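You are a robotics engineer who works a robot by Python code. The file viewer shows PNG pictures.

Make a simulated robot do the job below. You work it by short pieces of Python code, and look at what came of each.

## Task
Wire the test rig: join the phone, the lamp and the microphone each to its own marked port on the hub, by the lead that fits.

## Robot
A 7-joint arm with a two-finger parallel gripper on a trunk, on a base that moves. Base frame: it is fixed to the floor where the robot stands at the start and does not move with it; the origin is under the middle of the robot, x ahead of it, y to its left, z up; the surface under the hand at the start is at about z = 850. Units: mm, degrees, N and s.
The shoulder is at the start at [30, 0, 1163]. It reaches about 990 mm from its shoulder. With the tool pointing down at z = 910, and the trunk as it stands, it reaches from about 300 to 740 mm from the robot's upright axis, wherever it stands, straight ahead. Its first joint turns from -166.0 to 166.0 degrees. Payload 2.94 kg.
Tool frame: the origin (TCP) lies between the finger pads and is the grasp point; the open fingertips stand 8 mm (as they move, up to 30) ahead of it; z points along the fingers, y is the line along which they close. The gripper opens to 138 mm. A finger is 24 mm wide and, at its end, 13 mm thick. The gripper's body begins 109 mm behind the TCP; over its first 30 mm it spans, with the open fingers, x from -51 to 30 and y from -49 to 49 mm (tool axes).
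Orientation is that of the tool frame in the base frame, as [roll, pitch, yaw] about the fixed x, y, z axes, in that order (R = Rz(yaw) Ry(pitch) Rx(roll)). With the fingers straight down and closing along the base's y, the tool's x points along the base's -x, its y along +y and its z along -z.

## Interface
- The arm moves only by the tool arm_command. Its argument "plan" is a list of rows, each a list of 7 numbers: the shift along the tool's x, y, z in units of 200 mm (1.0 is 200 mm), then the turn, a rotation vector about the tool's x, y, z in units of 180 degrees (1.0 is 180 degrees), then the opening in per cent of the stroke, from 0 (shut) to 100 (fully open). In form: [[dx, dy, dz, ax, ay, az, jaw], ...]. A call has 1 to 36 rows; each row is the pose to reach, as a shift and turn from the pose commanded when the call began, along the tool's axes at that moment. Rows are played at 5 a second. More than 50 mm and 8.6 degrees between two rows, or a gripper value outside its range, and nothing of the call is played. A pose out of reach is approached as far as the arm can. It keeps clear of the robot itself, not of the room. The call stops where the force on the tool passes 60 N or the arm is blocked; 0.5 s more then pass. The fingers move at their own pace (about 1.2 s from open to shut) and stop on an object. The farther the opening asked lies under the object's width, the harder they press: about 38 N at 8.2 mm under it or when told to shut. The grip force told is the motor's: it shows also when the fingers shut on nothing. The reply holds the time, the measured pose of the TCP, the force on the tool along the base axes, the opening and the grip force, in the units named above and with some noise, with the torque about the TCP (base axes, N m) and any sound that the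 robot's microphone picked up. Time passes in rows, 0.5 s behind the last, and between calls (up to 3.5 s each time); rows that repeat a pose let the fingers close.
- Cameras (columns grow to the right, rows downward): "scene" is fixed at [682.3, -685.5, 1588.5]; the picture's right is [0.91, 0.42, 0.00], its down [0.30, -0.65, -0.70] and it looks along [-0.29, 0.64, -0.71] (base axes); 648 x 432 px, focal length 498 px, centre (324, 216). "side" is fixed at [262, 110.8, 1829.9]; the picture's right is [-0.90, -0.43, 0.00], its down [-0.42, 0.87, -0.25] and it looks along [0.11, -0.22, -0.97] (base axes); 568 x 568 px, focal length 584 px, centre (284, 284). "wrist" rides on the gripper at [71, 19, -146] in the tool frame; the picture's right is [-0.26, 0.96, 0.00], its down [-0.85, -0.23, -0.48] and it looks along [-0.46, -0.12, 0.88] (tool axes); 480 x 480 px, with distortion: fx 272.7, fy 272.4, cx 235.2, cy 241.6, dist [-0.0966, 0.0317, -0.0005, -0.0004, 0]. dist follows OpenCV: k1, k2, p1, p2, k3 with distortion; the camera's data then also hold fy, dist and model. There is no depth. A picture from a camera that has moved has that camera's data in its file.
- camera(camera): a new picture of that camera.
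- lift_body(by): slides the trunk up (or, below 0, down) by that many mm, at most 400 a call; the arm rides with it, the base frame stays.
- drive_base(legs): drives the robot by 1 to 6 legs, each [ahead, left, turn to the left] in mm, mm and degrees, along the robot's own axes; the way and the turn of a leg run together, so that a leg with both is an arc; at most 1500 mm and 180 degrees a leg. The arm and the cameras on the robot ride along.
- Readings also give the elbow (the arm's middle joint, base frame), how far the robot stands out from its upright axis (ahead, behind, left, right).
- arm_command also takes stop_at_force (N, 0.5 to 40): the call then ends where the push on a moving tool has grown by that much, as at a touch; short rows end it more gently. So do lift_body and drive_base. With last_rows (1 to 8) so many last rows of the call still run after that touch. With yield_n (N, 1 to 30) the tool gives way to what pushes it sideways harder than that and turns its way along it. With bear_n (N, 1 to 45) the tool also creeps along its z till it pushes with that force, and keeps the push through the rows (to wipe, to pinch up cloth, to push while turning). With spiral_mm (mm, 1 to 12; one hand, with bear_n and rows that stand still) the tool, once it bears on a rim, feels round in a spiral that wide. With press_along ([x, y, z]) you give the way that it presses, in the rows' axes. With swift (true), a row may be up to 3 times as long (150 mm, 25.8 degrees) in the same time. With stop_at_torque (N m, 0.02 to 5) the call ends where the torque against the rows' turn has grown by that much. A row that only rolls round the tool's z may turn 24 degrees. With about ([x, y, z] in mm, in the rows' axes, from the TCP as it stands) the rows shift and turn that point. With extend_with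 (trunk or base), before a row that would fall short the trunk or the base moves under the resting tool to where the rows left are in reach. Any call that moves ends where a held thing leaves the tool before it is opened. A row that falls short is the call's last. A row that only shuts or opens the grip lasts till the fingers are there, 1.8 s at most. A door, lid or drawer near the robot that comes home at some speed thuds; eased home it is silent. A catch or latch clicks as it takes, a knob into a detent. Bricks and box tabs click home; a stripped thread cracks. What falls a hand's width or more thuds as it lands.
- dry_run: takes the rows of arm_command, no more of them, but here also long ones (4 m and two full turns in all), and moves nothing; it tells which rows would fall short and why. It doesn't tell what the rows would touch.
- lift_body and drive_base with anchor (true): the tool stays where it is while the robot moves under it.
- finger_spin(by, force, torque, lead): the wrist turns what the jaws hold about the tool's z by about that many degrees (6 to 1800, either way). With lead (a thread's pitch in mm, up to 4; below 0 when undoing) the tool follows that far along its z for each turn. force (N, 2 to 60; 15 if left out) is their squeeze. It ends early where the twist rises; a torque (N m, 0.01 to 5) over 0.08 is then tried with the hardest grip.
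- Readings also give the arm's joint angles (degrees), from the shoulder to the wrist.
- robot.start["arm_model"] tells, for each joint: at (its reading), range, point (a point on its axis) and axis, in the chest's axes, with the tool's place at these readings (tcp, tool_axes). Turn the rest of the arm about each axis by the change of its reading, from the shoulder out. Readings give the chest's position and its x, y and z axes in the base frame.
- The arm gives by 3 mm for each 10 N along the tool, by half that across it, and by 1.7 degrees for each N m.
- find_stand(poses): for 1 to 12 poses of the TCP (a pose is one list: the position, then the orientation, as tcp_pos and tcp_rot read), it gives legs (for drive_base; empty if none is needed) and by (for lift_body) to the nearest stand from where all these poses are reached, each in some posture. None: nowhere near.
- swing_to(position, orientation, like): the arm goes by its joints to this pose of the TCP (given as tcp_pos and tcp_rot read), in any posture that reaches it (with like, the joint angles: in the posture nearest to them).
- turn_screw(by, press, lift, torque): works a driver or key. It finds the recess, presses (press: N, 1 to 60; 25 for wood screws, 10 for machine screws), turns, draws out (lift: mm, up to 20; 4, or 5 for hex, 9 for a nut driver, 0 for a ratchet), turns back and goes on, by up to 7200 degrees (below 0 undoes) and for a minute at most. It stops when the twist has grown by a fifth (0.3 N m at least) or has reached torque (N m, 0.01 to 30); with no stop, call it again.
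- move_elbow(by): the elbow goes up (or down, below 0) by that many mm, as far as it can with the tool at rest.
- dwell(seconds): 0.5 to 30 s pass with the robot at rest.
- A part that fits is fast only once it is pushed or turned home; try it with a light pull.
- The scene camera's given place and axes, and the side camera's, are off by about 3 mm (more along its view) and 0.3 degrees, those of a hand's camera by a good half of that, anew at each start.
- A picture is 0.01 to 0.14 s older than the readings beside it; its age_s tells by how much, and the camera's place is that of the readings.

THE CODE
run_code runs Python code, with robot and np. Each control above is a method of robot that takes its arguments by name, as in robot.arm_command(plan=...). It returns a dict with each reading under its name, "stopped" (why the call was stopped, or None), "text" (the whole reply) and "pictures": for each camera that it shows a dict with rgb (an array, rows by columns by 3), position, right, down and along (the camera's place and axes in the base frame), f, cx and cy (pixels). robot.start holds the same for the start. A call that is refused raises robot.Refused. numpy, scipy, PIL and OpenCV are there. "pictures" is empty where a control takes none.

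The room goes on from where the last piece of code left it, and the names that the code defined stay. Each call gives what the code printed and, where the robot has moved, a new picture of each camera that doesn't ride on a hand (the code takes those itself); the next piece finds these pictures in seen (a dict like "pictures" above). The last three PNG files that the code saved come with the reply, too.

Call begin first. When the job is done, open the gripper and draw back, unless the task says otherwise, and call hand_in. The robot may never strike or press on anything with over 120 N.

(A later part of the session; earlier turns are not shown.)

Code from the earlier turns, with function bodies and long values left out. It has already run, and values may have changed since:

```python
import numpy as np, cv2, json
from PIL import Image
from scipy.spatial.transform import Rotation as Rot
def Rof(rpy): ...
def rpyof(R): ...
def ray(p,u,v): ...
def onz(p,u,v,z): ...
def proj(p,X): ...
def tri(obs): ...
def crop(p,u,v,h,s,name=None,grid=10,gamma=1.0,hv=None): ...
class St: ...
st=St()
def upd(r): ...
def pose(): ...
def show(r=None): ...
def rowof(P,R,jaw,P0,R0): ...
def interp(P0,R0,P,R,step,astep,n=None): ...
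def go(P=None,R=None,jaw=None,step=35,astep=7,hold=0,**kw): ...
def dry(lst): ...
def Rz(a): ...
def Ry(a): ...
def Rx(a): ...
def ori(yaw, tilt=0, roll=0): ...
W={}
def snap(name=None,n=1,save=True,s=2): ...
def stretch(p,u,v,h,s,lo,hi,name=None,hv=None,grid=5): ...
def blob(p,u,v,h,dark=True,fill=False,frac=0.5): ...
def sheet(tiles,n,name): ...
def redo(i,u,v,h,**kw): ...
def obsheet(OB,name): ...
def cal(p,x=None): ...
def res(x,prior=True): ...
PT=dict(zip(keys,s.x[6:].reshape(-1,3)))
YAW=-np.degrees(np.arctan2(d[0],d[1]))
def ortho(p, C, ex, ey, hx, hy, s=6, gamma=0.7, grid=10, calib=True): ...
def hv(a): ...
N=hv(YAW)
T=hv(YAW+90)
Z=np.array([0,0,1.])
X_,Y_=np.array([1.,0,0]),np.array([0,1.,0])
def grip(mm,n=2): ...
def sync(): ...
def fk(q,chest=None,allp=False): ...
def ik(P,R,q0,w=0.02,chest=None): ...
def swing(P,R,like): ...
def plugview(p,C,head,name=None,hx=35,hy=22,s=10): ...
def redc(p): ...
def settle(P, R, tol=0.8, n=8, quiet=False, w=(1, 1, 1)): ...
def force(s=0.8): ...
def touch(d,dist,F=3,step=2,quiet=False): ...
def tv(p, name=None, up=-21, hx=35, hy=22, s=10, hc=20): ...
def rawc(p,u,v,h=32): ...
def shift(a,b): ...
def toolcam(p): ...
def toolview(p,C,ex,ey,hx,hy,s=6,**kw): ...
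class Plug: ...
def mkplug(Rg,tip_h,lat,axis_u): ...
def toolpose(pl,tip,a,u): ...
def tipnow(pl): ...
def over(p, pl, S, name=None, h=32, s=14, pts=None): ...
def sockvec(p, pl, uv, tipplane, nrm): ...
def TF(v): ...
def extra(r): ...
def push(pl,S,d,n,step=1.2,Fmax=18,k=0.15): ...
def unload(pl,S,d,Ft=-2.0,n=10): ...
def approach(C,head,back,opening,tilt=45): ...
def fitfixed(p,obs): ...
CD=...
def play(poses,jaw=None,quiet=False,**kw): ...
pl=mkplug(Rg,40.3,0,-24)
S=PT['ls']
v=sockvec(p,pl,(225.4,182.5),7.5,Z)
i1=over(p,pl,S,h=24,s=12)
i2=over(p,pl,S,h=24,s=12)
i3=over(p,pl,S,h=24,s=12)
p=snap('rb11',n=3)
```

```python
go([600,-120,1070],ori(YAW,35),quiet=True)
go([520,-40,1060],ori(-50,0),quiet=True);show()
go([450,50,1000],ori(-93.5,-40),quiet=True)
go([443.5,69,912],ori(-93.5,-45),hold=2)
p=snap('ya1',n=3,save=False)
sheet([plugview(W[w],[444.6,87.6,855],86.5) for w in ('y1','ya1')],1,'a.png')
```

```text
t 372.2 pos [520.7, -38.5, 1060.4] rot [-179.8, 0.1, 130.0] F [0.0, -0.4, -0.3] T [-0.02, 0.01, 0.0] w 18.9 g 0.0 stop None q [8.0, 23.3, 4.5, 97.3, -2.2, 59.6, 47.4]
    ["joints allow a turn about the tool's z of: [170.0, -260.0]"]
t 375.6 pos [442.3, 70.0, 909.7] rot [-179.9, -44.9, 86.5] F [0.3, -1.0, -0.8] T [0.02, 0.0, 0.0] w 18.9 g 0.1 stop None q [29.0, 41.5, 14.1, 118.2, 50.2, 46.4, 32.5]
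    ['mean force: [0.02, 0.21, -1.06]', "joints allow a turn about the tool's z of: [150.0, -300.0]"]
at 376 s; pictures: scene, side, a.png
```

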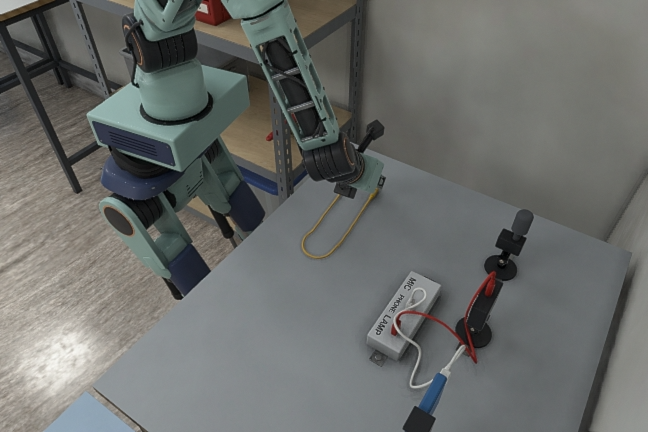

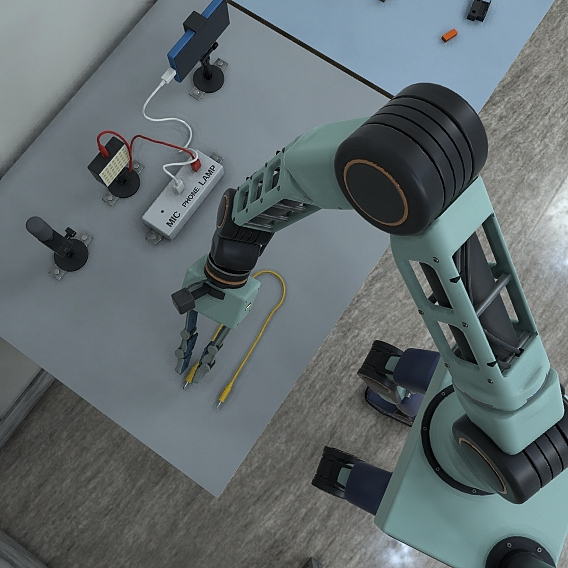

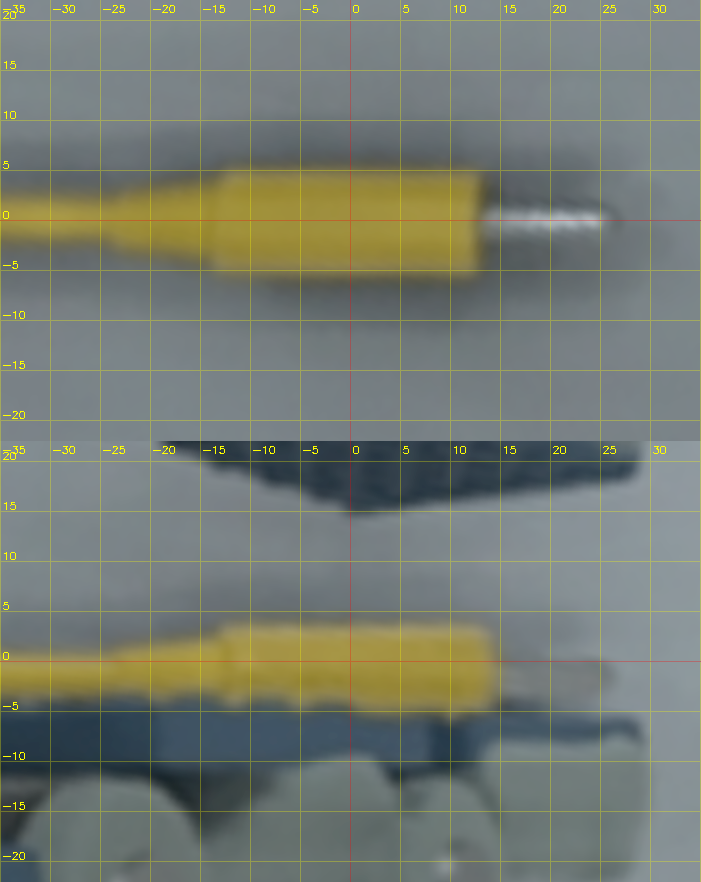

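```python
C=np.array([444.6,87.6,0])-hv(176.5)*0.8
approach(C,86.5,18,23)
p=snap('ya2',n=3,save=False)
Image.fromarray(tv(p,up=-24)).save('a.png')
```

```text
t 381.8 pos [445.7, 70.5, 887.5] rot [-179.9, -44.8, 86.6] F [0.3, 0.1, 1.4] T [-0.01, 0.0, 0.01] w 22.9 g 0.1 stop None q [28.9, 45.0, 14.2, 116.9, 51.0, 44.7, 30.7]
    ["joints allow a turn about the tool's z of: [150.0, -300.0]"]
touch [445.4, 70.2, 879.1] [-0.1, -0.6, 0.6] []
at 383 s; pictures: scene, side, a.png
```

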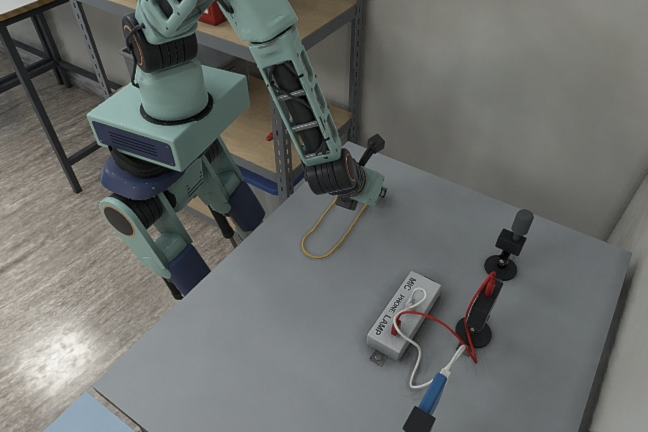

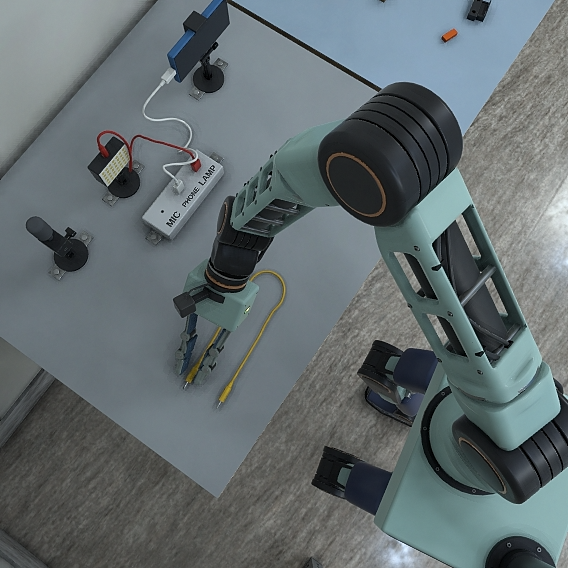

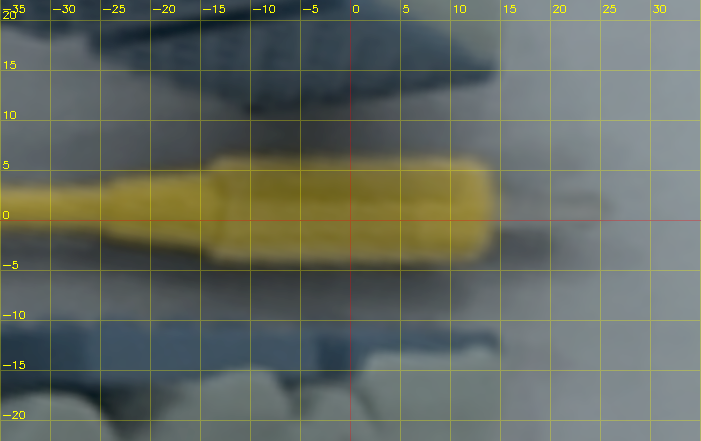

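```python
grip(12);grip(0,3);show()
p=snap('ya3',n=3,save=False);Pg,Rg=pose()
go(st.P+[0,-5,25],step=8,hold=1,quiet=True)
q=snap('ya4',n=3,save=False)
go([490,30,950],ori(-70,-20),step=20,astep=5,quiet=True)
go([540,-30,965],ori(-40,15),step=20,astep=5,quiet=True)
go([585,-95,960],ori(YAW,45),step=20,astep=5,hold=2)
r_=snap('ya5',n=3)
sheet([tv(p,up=-24),tv(q,up=-24),tv(r_,up=-24)],1,'a.png')
```

```text
t 385.3 pos [445.4, 70.2, 879.1] rot [-179.8, -44.9, 86.5] F [-0.1, -0.5, 1.1] T [-0.01, -0.06, 0.0] w 10.0 g 38.1 stop None q [29.0, 46.2, 14.2, 116.5, 51.2, 44.1, 29.9]
    ['mean force: [0.05, 0.02, -0.26]', "joints allow a turn about the tool's z of: [150.0, -300.0]"]
t 393.5 pos [584.6, -94.8, 960.8] rot [-179.5, 44.6, 171.6] F [0.6, 0.1, 1.0] T [-0.05, 0.0, -0.03] w 10.0 g 37.4 stop None q [-18.1, 32.9, -31.8, 128.2, -28.2, -25.7, 36.9]
    ['mean force: [0.26, -0.12, 0.23]', "joints allow a turn about the tool's z of: [300.0, -300.0]"]
at 394 s; pictures: scene, side, ya5.png, a.png
```

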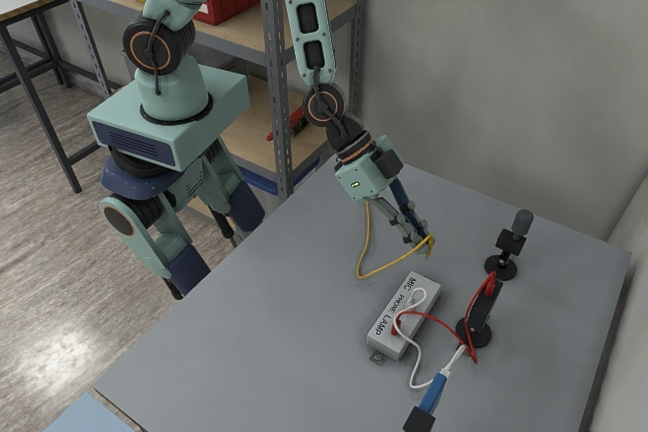

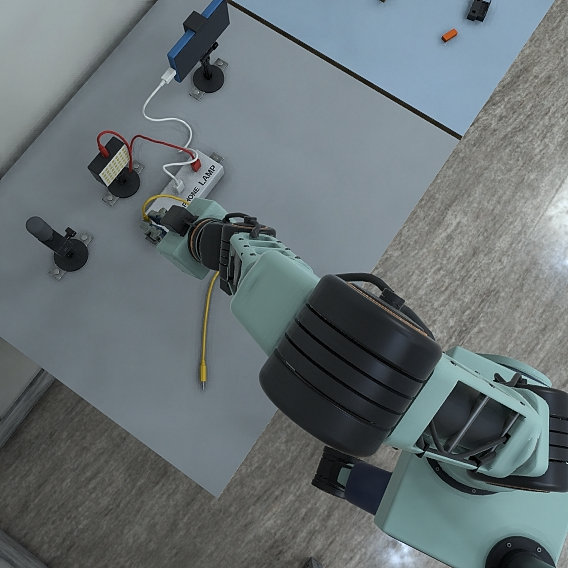

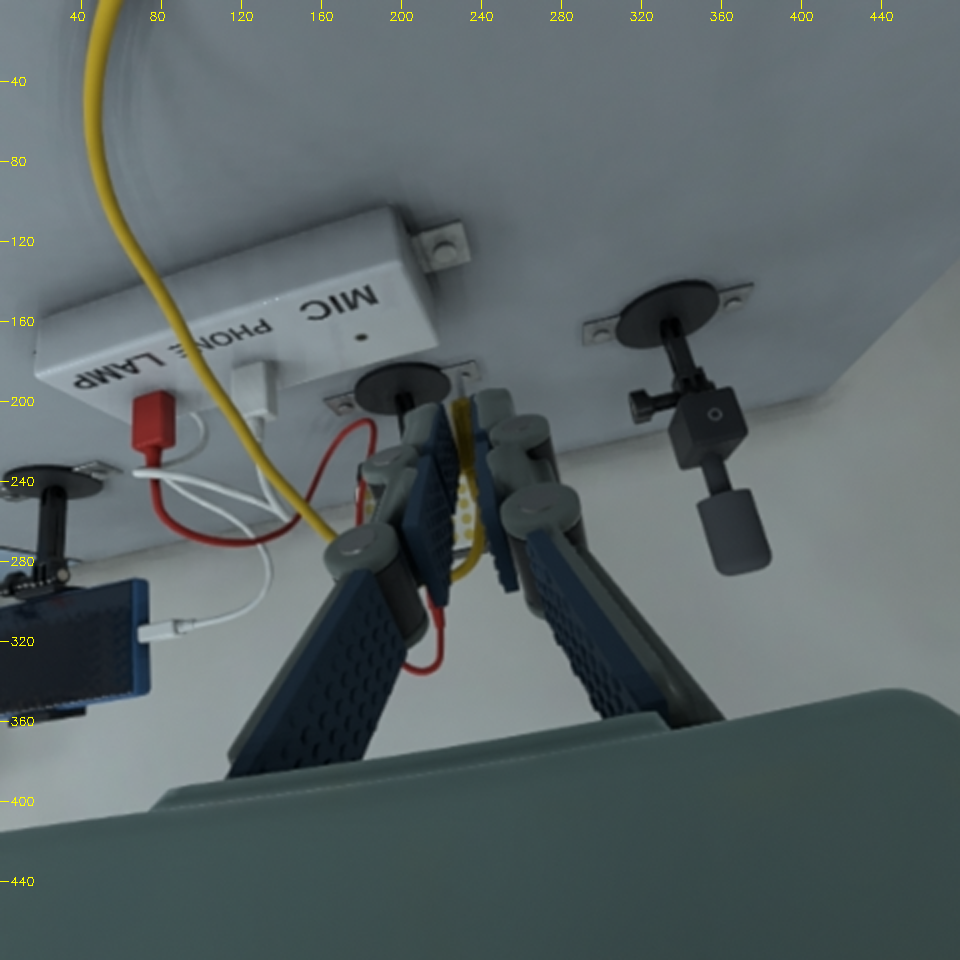

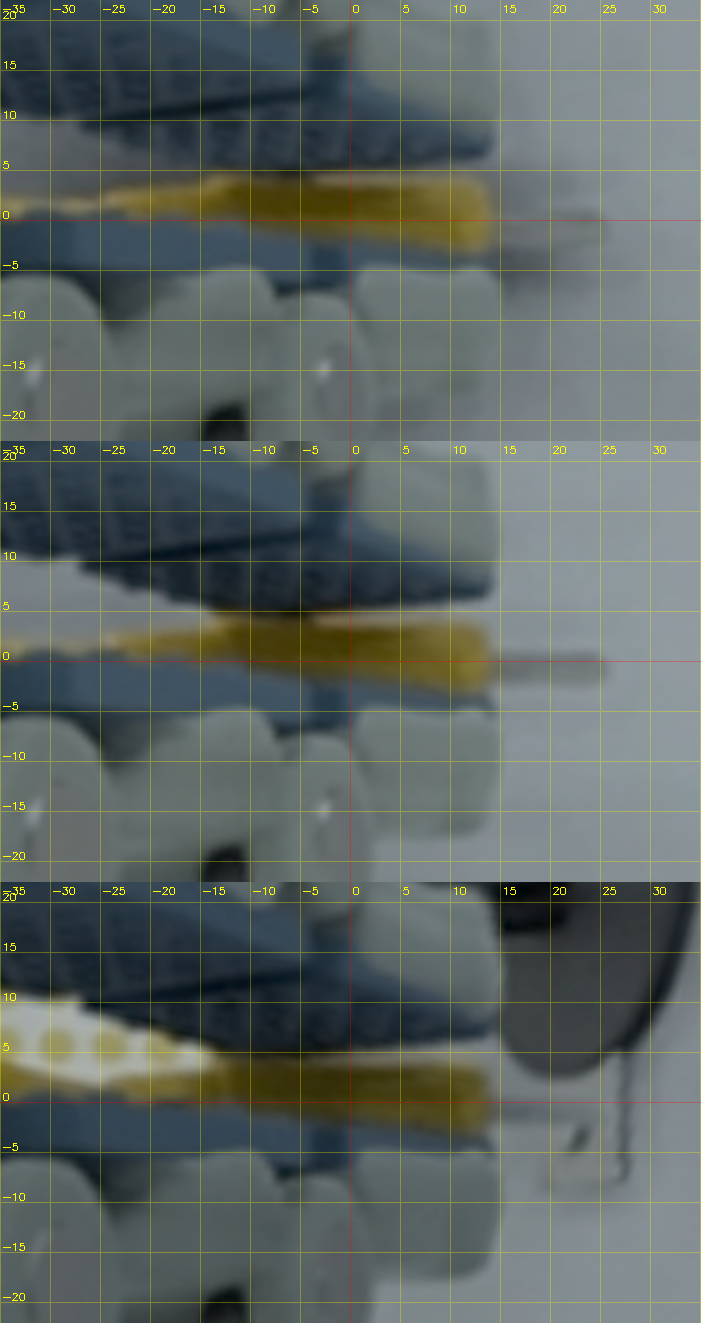

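```python
def yawplug(pl,deg):
    Q=Rot.from_rotvec(pl.u*np.radians(deg)).as_matrix();pl.a=Q@pl.a;pl.l=Q@pl.l;return pl
pl=yawplug(mkplug(Rg,46,-0.7,-24),-0.8);S=PT['hm']
P,R=toolpose(pl,S+Z*22-N*.5,-Z,-N);go(P,R,step=10,quiet=True)
P,R=toolpose(pl,S+Z*6-N*.5,-Z,-N);settle(P,R,tol=1.5)
p=snap('ya6',n=4);over(p,pl,S,'a.png',h=24,s=20)
c,_=blob(p,*proj(cal(p),S),6,frac=.7);print(c)
for hgt in (5,6,7): print(hgt,TF(sockvec(p,pl,c,hgt,Z)))
print(TF(tipnow(pl)-S))
```

```text
t 400.3 pos [593.3, -135.1, 932.3] rot [-178.8, 44.8, 171.9] F [0.2, 0.1, -0.6] T [0.0, -0.01, -0.01] w 10.0 g 37.9 stop None q [-11.7, 39.2, -31.1, 124.8, -32.2, -30.8, 38.4]
    ["joints allow a turn about the tool's z of: [300.0, -290.0]"]
[227.38 176.64]
5 [-1.54  0.94 -4.99]
6 [ 0.14  0.74 -6.  ]
7 [ 1.82  0.54 -7.01]
[-0.92 -0.71  5.61]
at 401 s; pictures: scene, side, ya6.png, a.png
```

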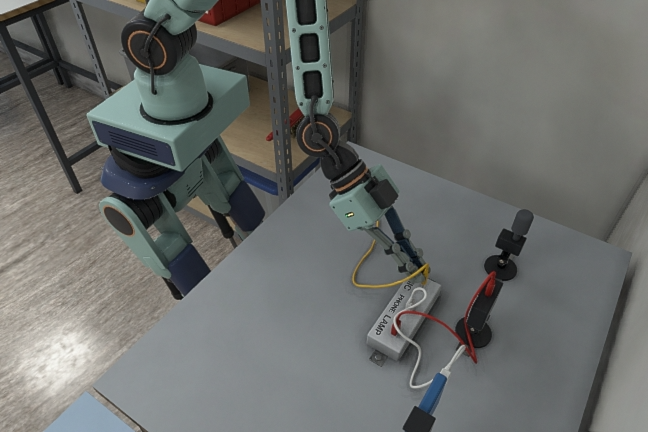

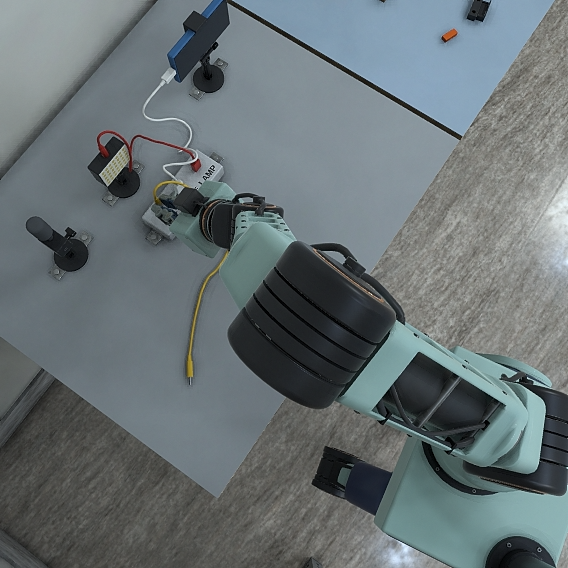

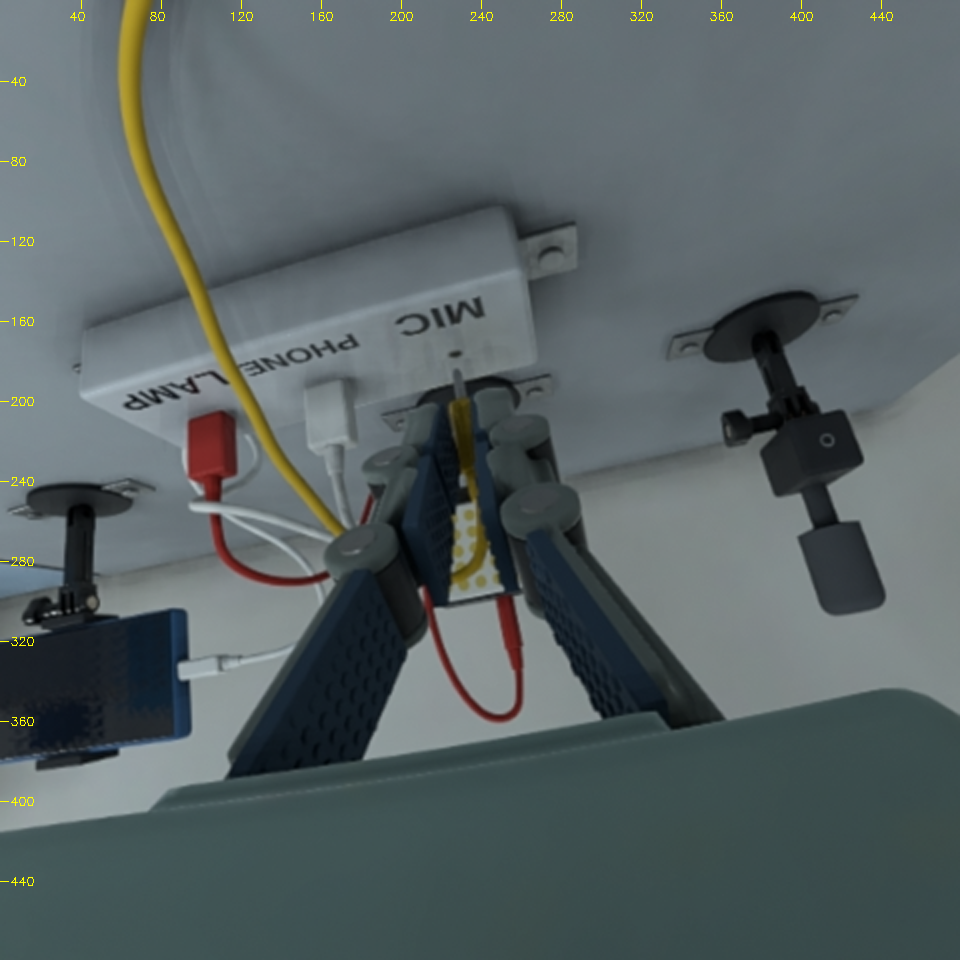

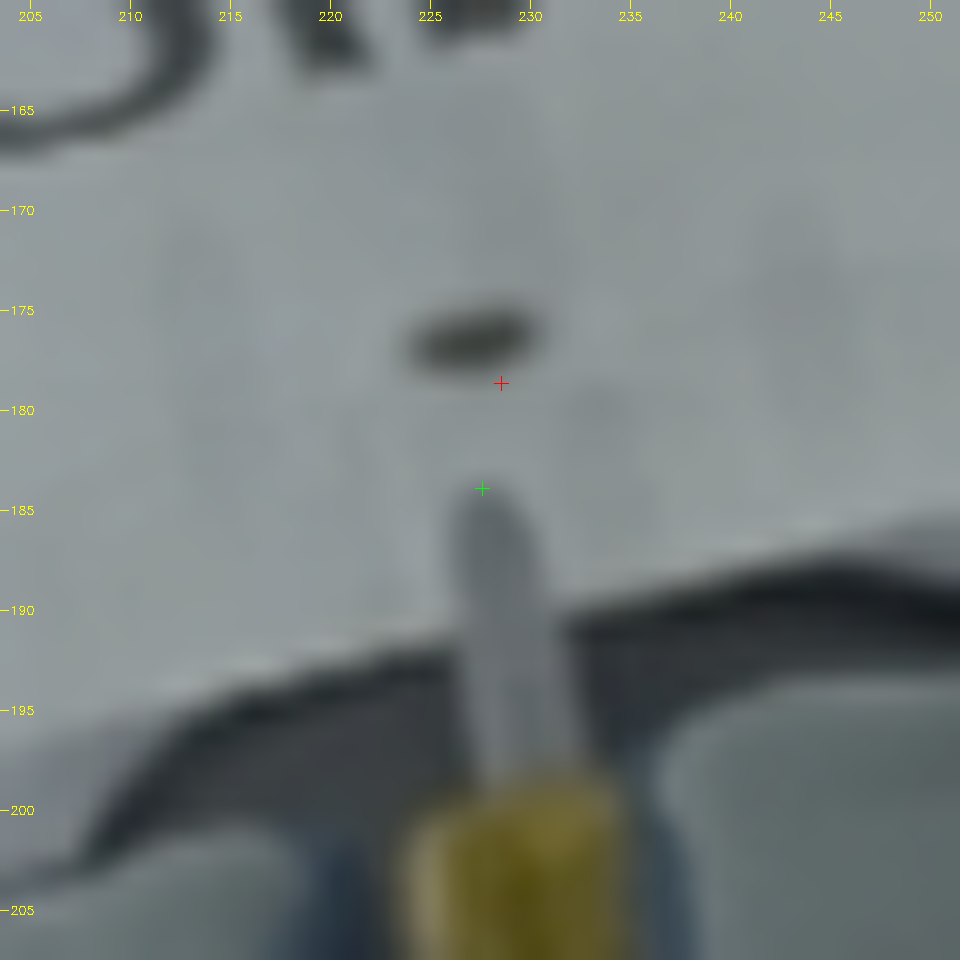

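```python
go(st.P+T*0.6-Z*2.5,hold=1,quiet=True)
p=snap('ya7',n=3,save=False);i1=over(p,pl,S,h=24,s=12);print(TF(tipnow(pl)-S))
touch(-Z,14,2.5,step=1.5)
print(TF(force()),TF(tipnow(pl)-S))
p=snap('ya8',n=3,save=False);i2=over(p,pl,S,h=24,s=12)
sheet([i1,i2],2,'a.png')
```

```text
[-0.15  0.22  4.11]
touch [594.5, -135.7, 921.5] [-0.2, -0.1, 0.1] []
[ 0.01  0.5  -0.4 ] [ 0.52 -1.07 -5.1 ]
at 408 s; pictures: scene, side, a.png
```

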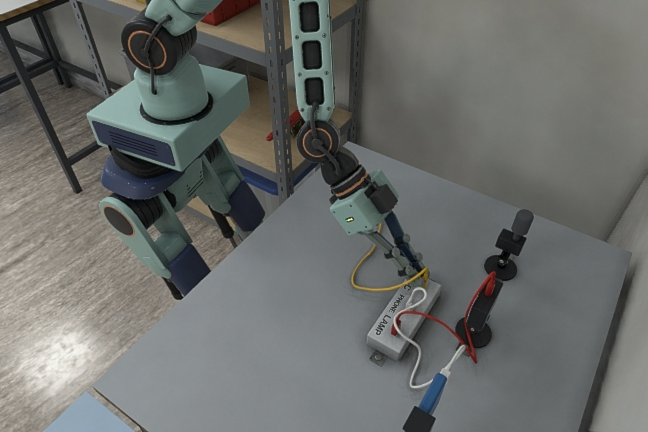

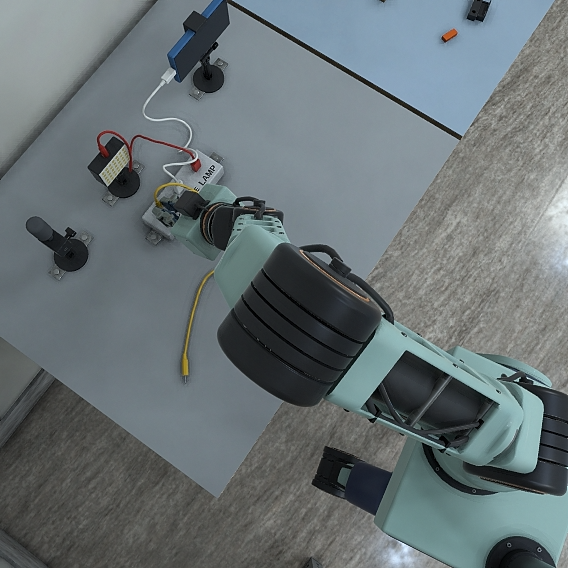

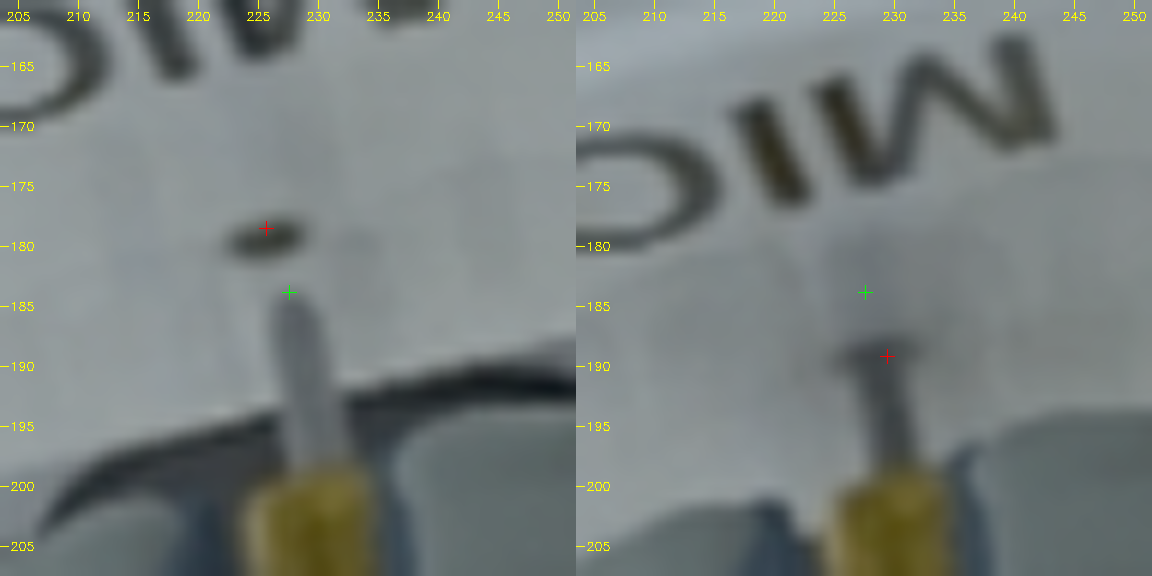

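```python
push(pl,S,-Z,18,step=1.2,Fmax=13)
p=snap('ya9',n=3,save=False);i3=over(p,pl,S,h=24,s=12)
sheet([i2,i3],2,'a.png')
```

```text
depth 5.1 off [ 0.52 -1.07 -5.1 ] F [-0.29  0.29 -0.3 ] w 10.0 []
depth 5.5 off [ 0.57 -1.03 -5.52] F [-0.44  0.18  2.99] w 10.0 []
depth 5.1 off [-0.94 -0.65 -5.08] F [-1.42 -0.34  3.63] w 10.0 []
depth 6.3 off [-1.41 -0.02 -6.32] F [-0.35 -0.01  2.67] w 10.0 []
depth 7.7 off [ 0.84 -0.15 -7.66] F [-1.72 -0.44  2.93] w 10.0 []
depth 8.4 off [-1.21 -0.32 -8.43] F [-0.8  -0.08  4.69] w 10.0 []
depth 8.7 off [-1.23 -0.25 -8.69] F [-0.61  0.14  5.15] w 10.0 []
depth 10.1 off [ -1.4    0.75 -10.09] F [-0.55 -0.36  7.73] w 10.0 []
depth 10.4 off [ -1.12   0.63 -10.41] F [-1.31 -0.17  8.78] w 10.0 []
depth 11.1 off [  0.25   0.9  -11.11] F [-0.88 -0.98 10.24] w 10.0 []
depth 12.5 off [ -0.87  -0.88 -12.55] F [ 0.12 -0.66  7.92] w 10.0 []
    ['heard: snap']
depth 14.2 off [ -0.12   0.08 -14.21] F [ 1.2  -0.18  7.87] w 10.0 ['heard: snap']
depth 14.2 off [ -0.11   0.04 -14.16] F [0.08 0.95 9.58] w 10.0 []
depth 14.2 off [ -0.07   0.04 -14.18] F [ 0.67 -0.13 11.22] w 10.0 []
depth 14.2 off [  0.02   0.11 -14.23] F [-0.63  0.85 13.29] w 10.0 []
at 425 s; pictures: scene, side, a.png
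```

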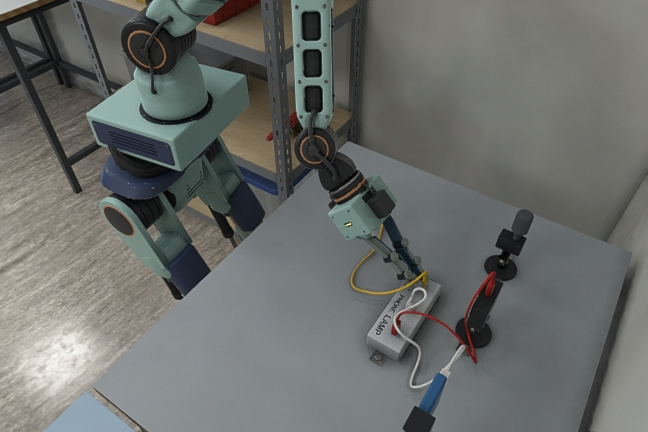

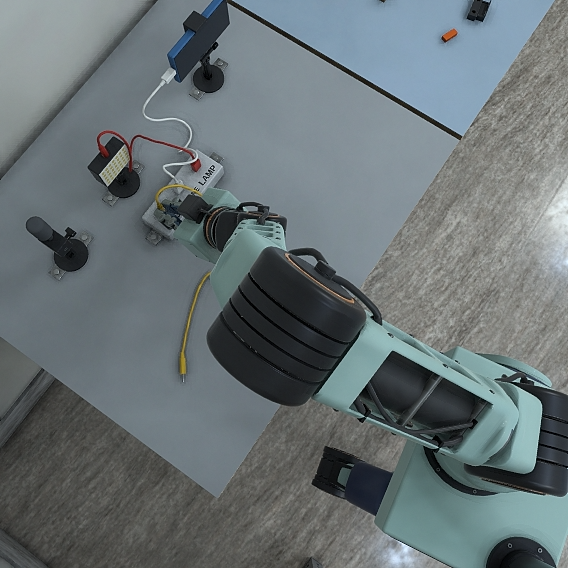

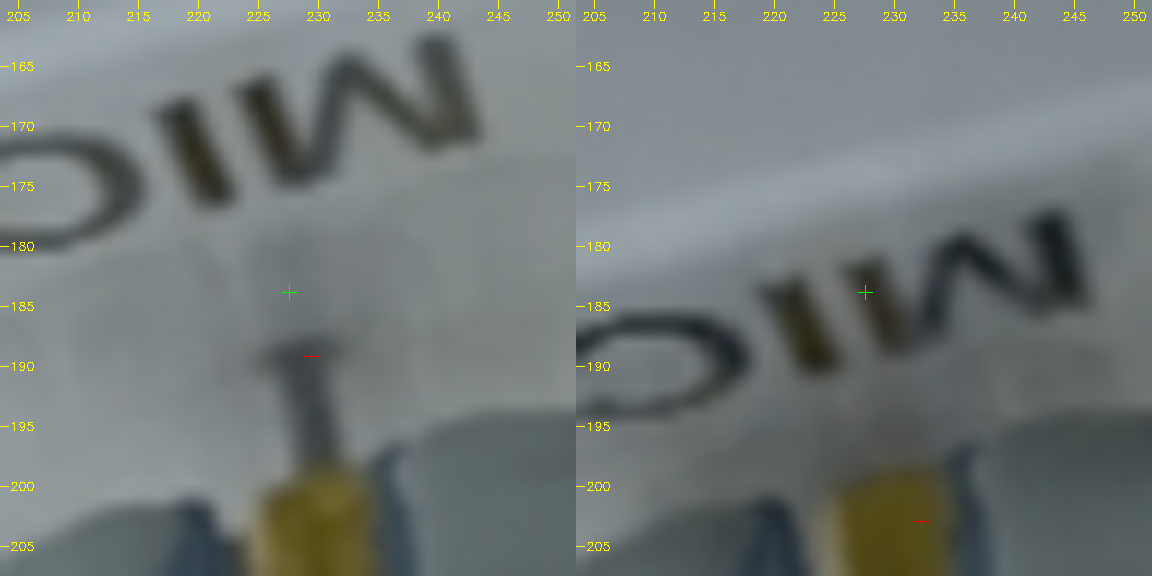

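```python
unload(pl,S,-Z,n=12)
grip(19);show()
go(st.P-st.R[:,2]*15,step=5,quiet=True)
go(st.P-st.R[:,2]*40,step=12,hold=1)
p=snap('ya10',n=3)
go(st.P+[-10,0,80],step=20,quiet=True)
go([500,-60,1060],ori(-40,10),hold=2)
sc=cal(robot.camera(camera='side')['pictures']['side'],CD)
Image.fromarray(ortho(sc,[470,-20,855],X_,Y_,100,130,4,grid=20)).save('a.png')
```

```text
back: depth 14.1 F [ 2.38 -0.75  9.29] []
  back: depth 14.2 F [ 0.79 -1.2   6.05] []
  back: depth 14.2 F [ 0.75 -0.32  2.68] []
  back: depth 14.2 F [ 0.81 -0.4   2.55] []
  back: depth 15.1 F [-0.27 -0.94  1.12] []
  back: depth 15.1 F [-1.48 -1.47 -0.21] []
  back: depth 15.1 F [ 0.58 -2.11 -3.29] []
t 433.2 pos [593.9, -133.8, 913.6] rot [-178.9, 45.2, 172.2] F [-0.3, 0.1, 0.3] T [0.02, 0.01, 0.0] w 19.6 g 0.2 stop None q [-11.6, 42.7, -30.7, 124.5, -29.2, -34.0, 36.8]
    ['mean force: [-0.28, -0.69, -0.82]', "joints allow a turn about the tool's z of: [300.0, -290.0]"]
t 435.9 pos [554.8, -128.1, 951.3] rot [-178.9, 45.2, 172.2] F [-0.6, 0.7, -0.2] T [-0.01, -0.03, 0.01] w 19.1 g 0.0 stop None q [-13.4, 33.3, -32.9, 132.6, -30.7, -32.7, 34.2]
    ["joints allow a turn about the tool's z of: [300.0, -290.0]"]
t 439.4 pos [500.2, -59.9, 1060.5] rot [180.0, 10.0, 140.1] F [0.3, 0.6, 0.2] T [0.01, 0.0, 0.03] w 19.1 g 0.2 stop None q [30.8, 17.8, 31.7, 109.6, -20.7, 49.0, 51.7]
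    ['mean force: [0.11, 0.03, -0.17]', "joints allow a turn about the tool's z of: [130.0, -260.0]"]
at 439 s; pictures: scene, side, ya10.png, a.png
```

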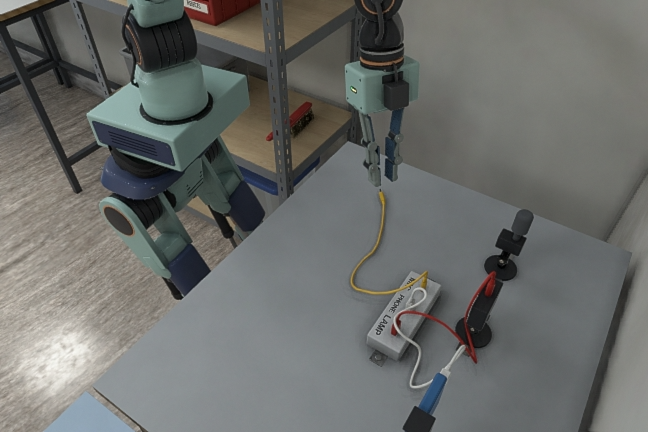

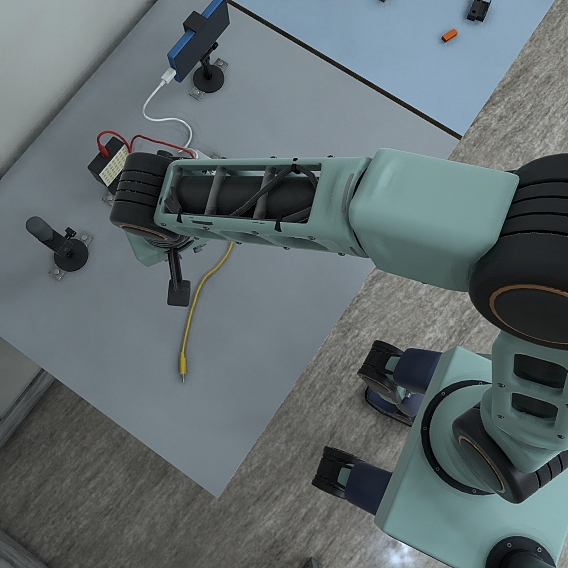

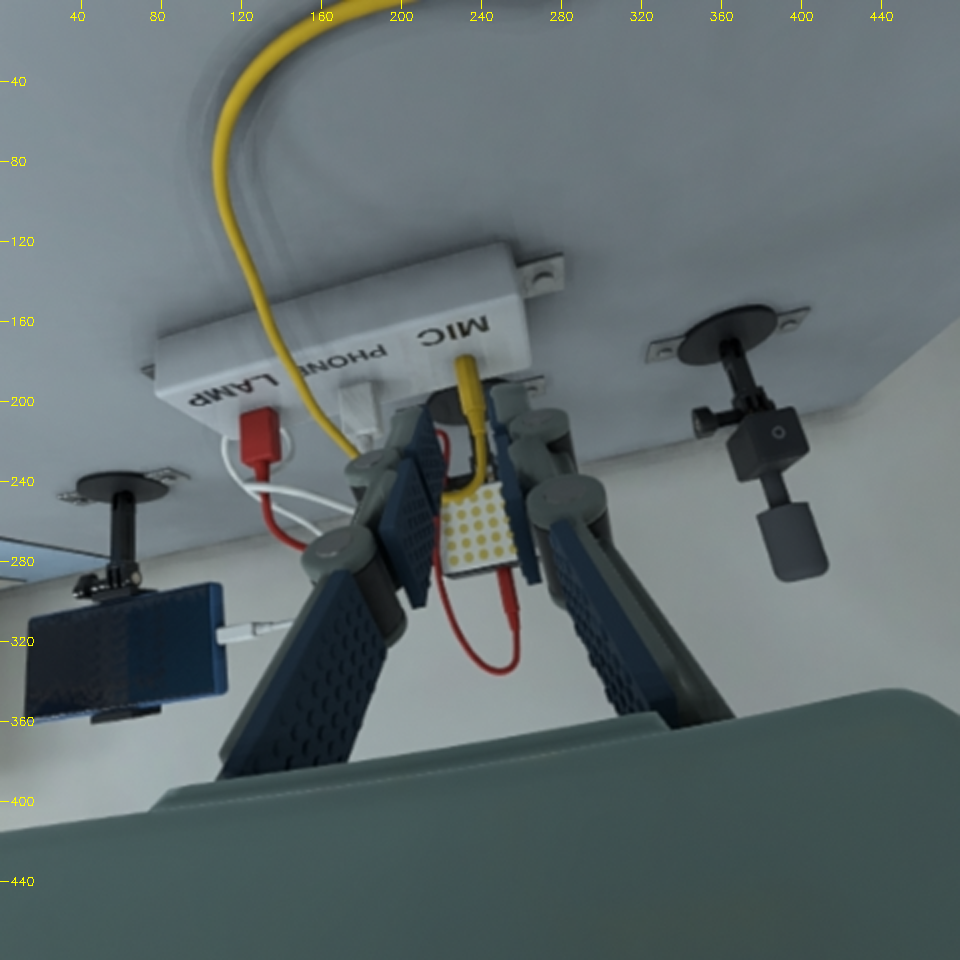

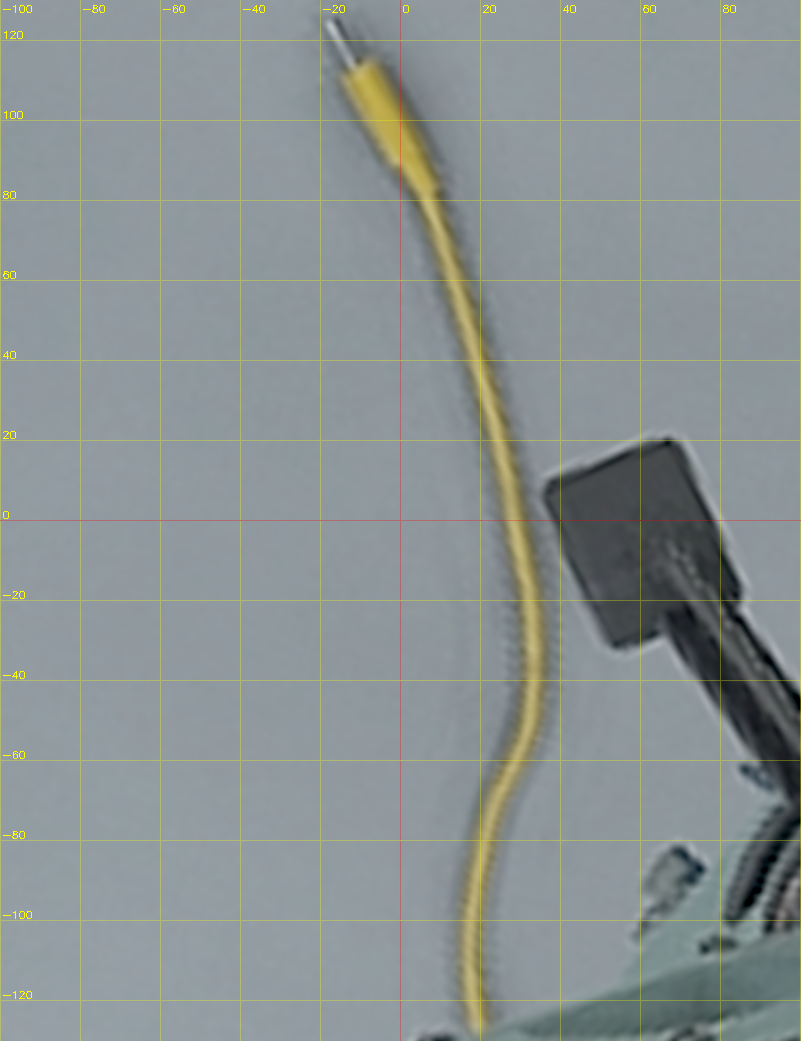

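```python
go([480,40,1000],ori(-60.5,-40),quiet=True)
grip(24)
go([475,66,912],ori(-60.5,-45),hold=2)
p=snap('yb1',n=3,save=False)
plugview(p,[466,81.5,855],119.5,'a.png')
wayM=[(np.array([510,70,930.]),ori(-95,-45)),(np.array([570,60,950.]),ori(-140,-45)),(np.array([630,15,950.]),ori(-188.9,-45)),(np.array([685,4,948.]),ori(-188.9,-45))]
dry(wayM)
q=np.array(st.r['joint angles']);Pp,Rp=st.P,st.R
for P,R in wayM:
    for P_,R_ in interp(Pp,Rp,P,R,20,8): q,e=ik(P_,R_,q,w=.05)
    Pp,Rp=P,R;print(q.round(),round(e,1),fk(q,allp=True)[3].round())
```

```text
t 443.5 pos [473.6, 61.4, 911.7] rot [-179.8, -45.0, 119.6] F [0.5, -0.1, -0.9] T [0.0, 0.0, 0.02] w 24.5 g 0.0 stop None q [34.0, 58.2, 34.1, 89.2, 6.7, 67.5, 49.6]
    ['mean force: [0.22, -0.04, -0.73]', "joints allow a turn about the tool's z of: [150.0, -270.0]"]
every row is in reach
[ 44.  50.  37. 106.  25.  42.  59.] 0.0 [ 257. -185. 1375.]
[ 57.  52.  58. 123.  48.  -4.  69.] 0.0 [ 215. -229. 1373.]
[ 46.  62.  67. 120.  52. -57. 104.] 0.0 [ 277. -212. 1319.]
[ 43.  65.  65. 109.  55. -52.  96.] 0.0 [ 293. -203. 1305.]
at 443 s; pictures: scene, side, a.png
```

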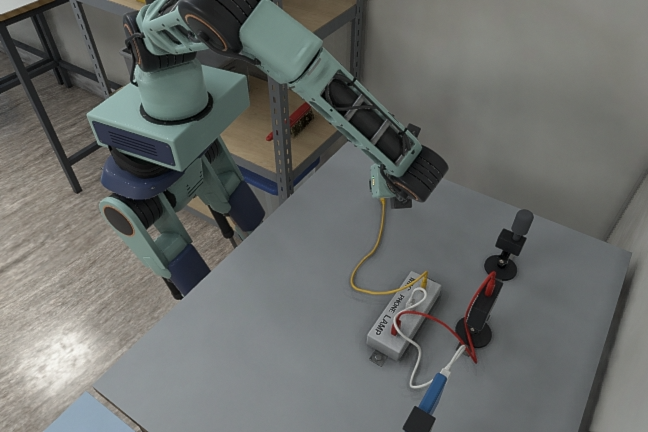

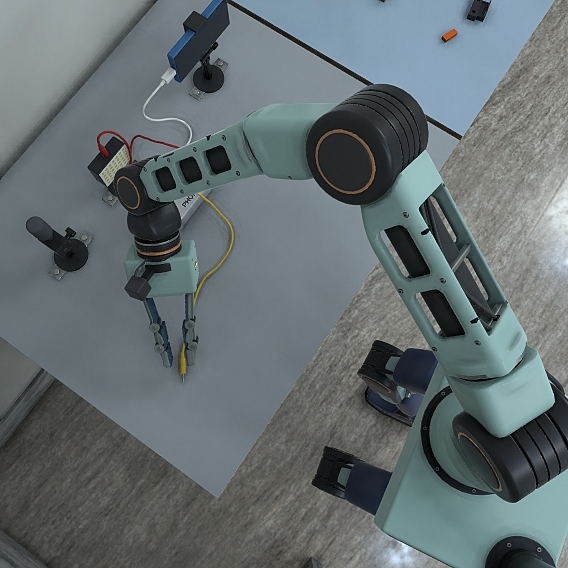

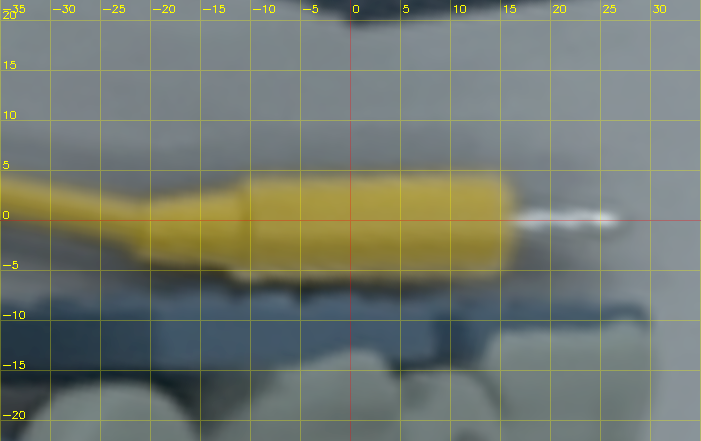

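```python
C=np.array([466,81.5,0])+hv(119.5)*2-hv(209.5)*0.5
approach(C,120.7,17.5,21)
p=snap('yb2',n=3,save=False)
Image.fromarray(tv(p,up=-24)).save('a.png')
```

```text
t 448.6 pos [474.9, 69.0, 885.8] rot [179.4, -45.0, 121.0] F [-0.4, -0.3, 0.1] T [-0.01, -0.02, 0.0] w 21.1 g 0.0 stop None q [32.5, 61.2, 33.2, 88.2, 6.0, 65.5, 48.2]
    ["joints allow a turn about the tool's z of: [150.0, -270.0]"]
touch [475.0, 70.0, 879.4] [0.6, 0.4, 0.1] []
at 450 s; pictures: scene, side, a.png
```

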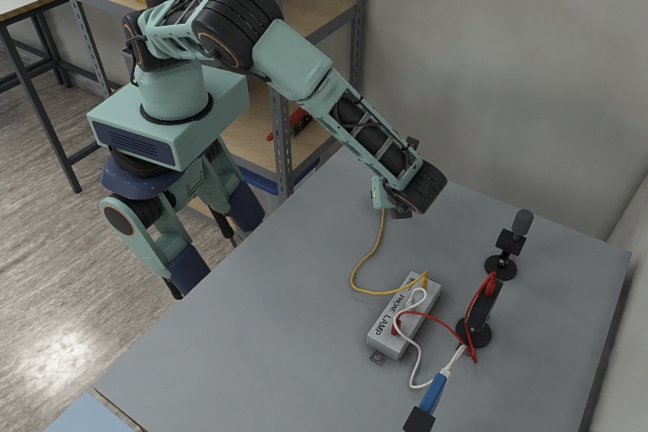

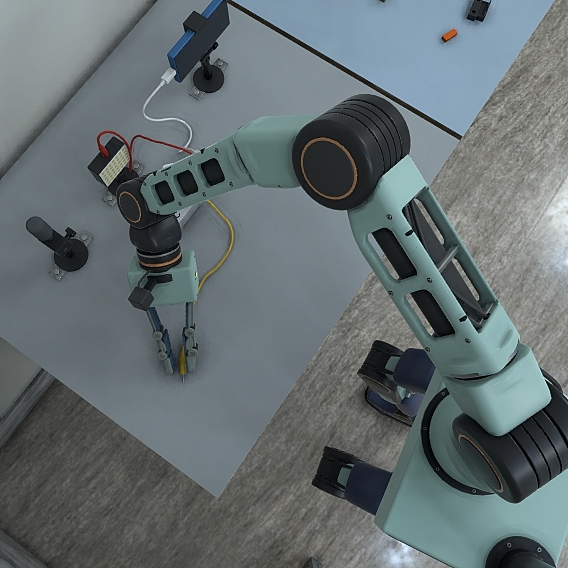

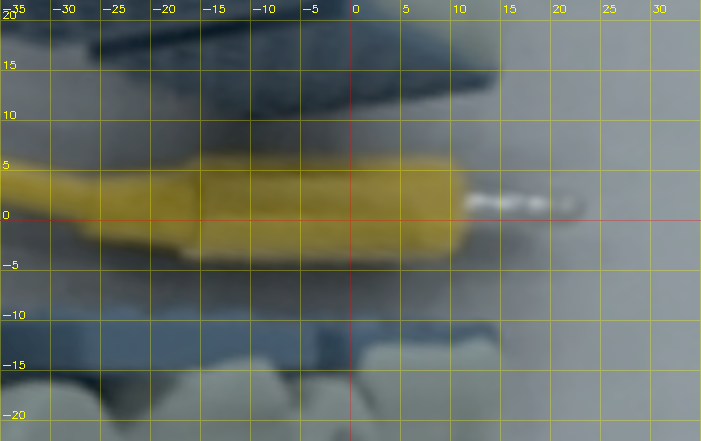

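```python
go(st.P+Z*4-hv(120.7)*1.6,hold=1,quiet=True)
touch(-Z,9,2)
grip(12);grip(0,3);show()
p=snap('yb3',n=3,save=False);Pg,Rg=pose()
go(st.P+[0,-3,25],step=8,hold=1,quiet=True)
q=snap('yb4',n=3,save=False)
for P,R in wayM[:3]: go(P,R,step=20,astep=5,quiet=True)
go(hold=2)
r_=snap('yb5',n=3)
sheet([tv(p,up=-24),tv(q,up=-24),tv(r_,up=-24)],1,'a.png')
```

```text
touch [475.4, 67.0, 879.5] [0.9, -0.8, 0.1] []
t 454.0 pos [475.6, 67.5, 879.6] rot [179.6, -44.9, 121.0] F [0.7, -1.3, 0.2] T [0.0, -0.02, 0.02] w 9.9 g 37.5 stop None q [32.2, 61.9, 32.7, 87.7, 6.0, 65.3, 47.8]
    ['mean force: [-0.22, 0.2, 0.13]', "joints allow a turn about the tool's z of: [150.0, -270.0]"]
t 462.5 pos [629.0, 15.6, 951.1] rot [-179.7, -45.2, -9.0] F [0.5, -0.4, 0.0] T [0.0, 0.04, 0.0] w 9.9 g 37.3 stop None q [48.0, 66.4, 70.9, 120.6, 50.6, -60.1, 100.6]
    ['mean force: [0.02, 0.08, -0.32]', "joints allow a turn about the tool's z of: [110.0, -360.0]"]
at 463 s; pictures: scene, side, yb5.png, a.png
```

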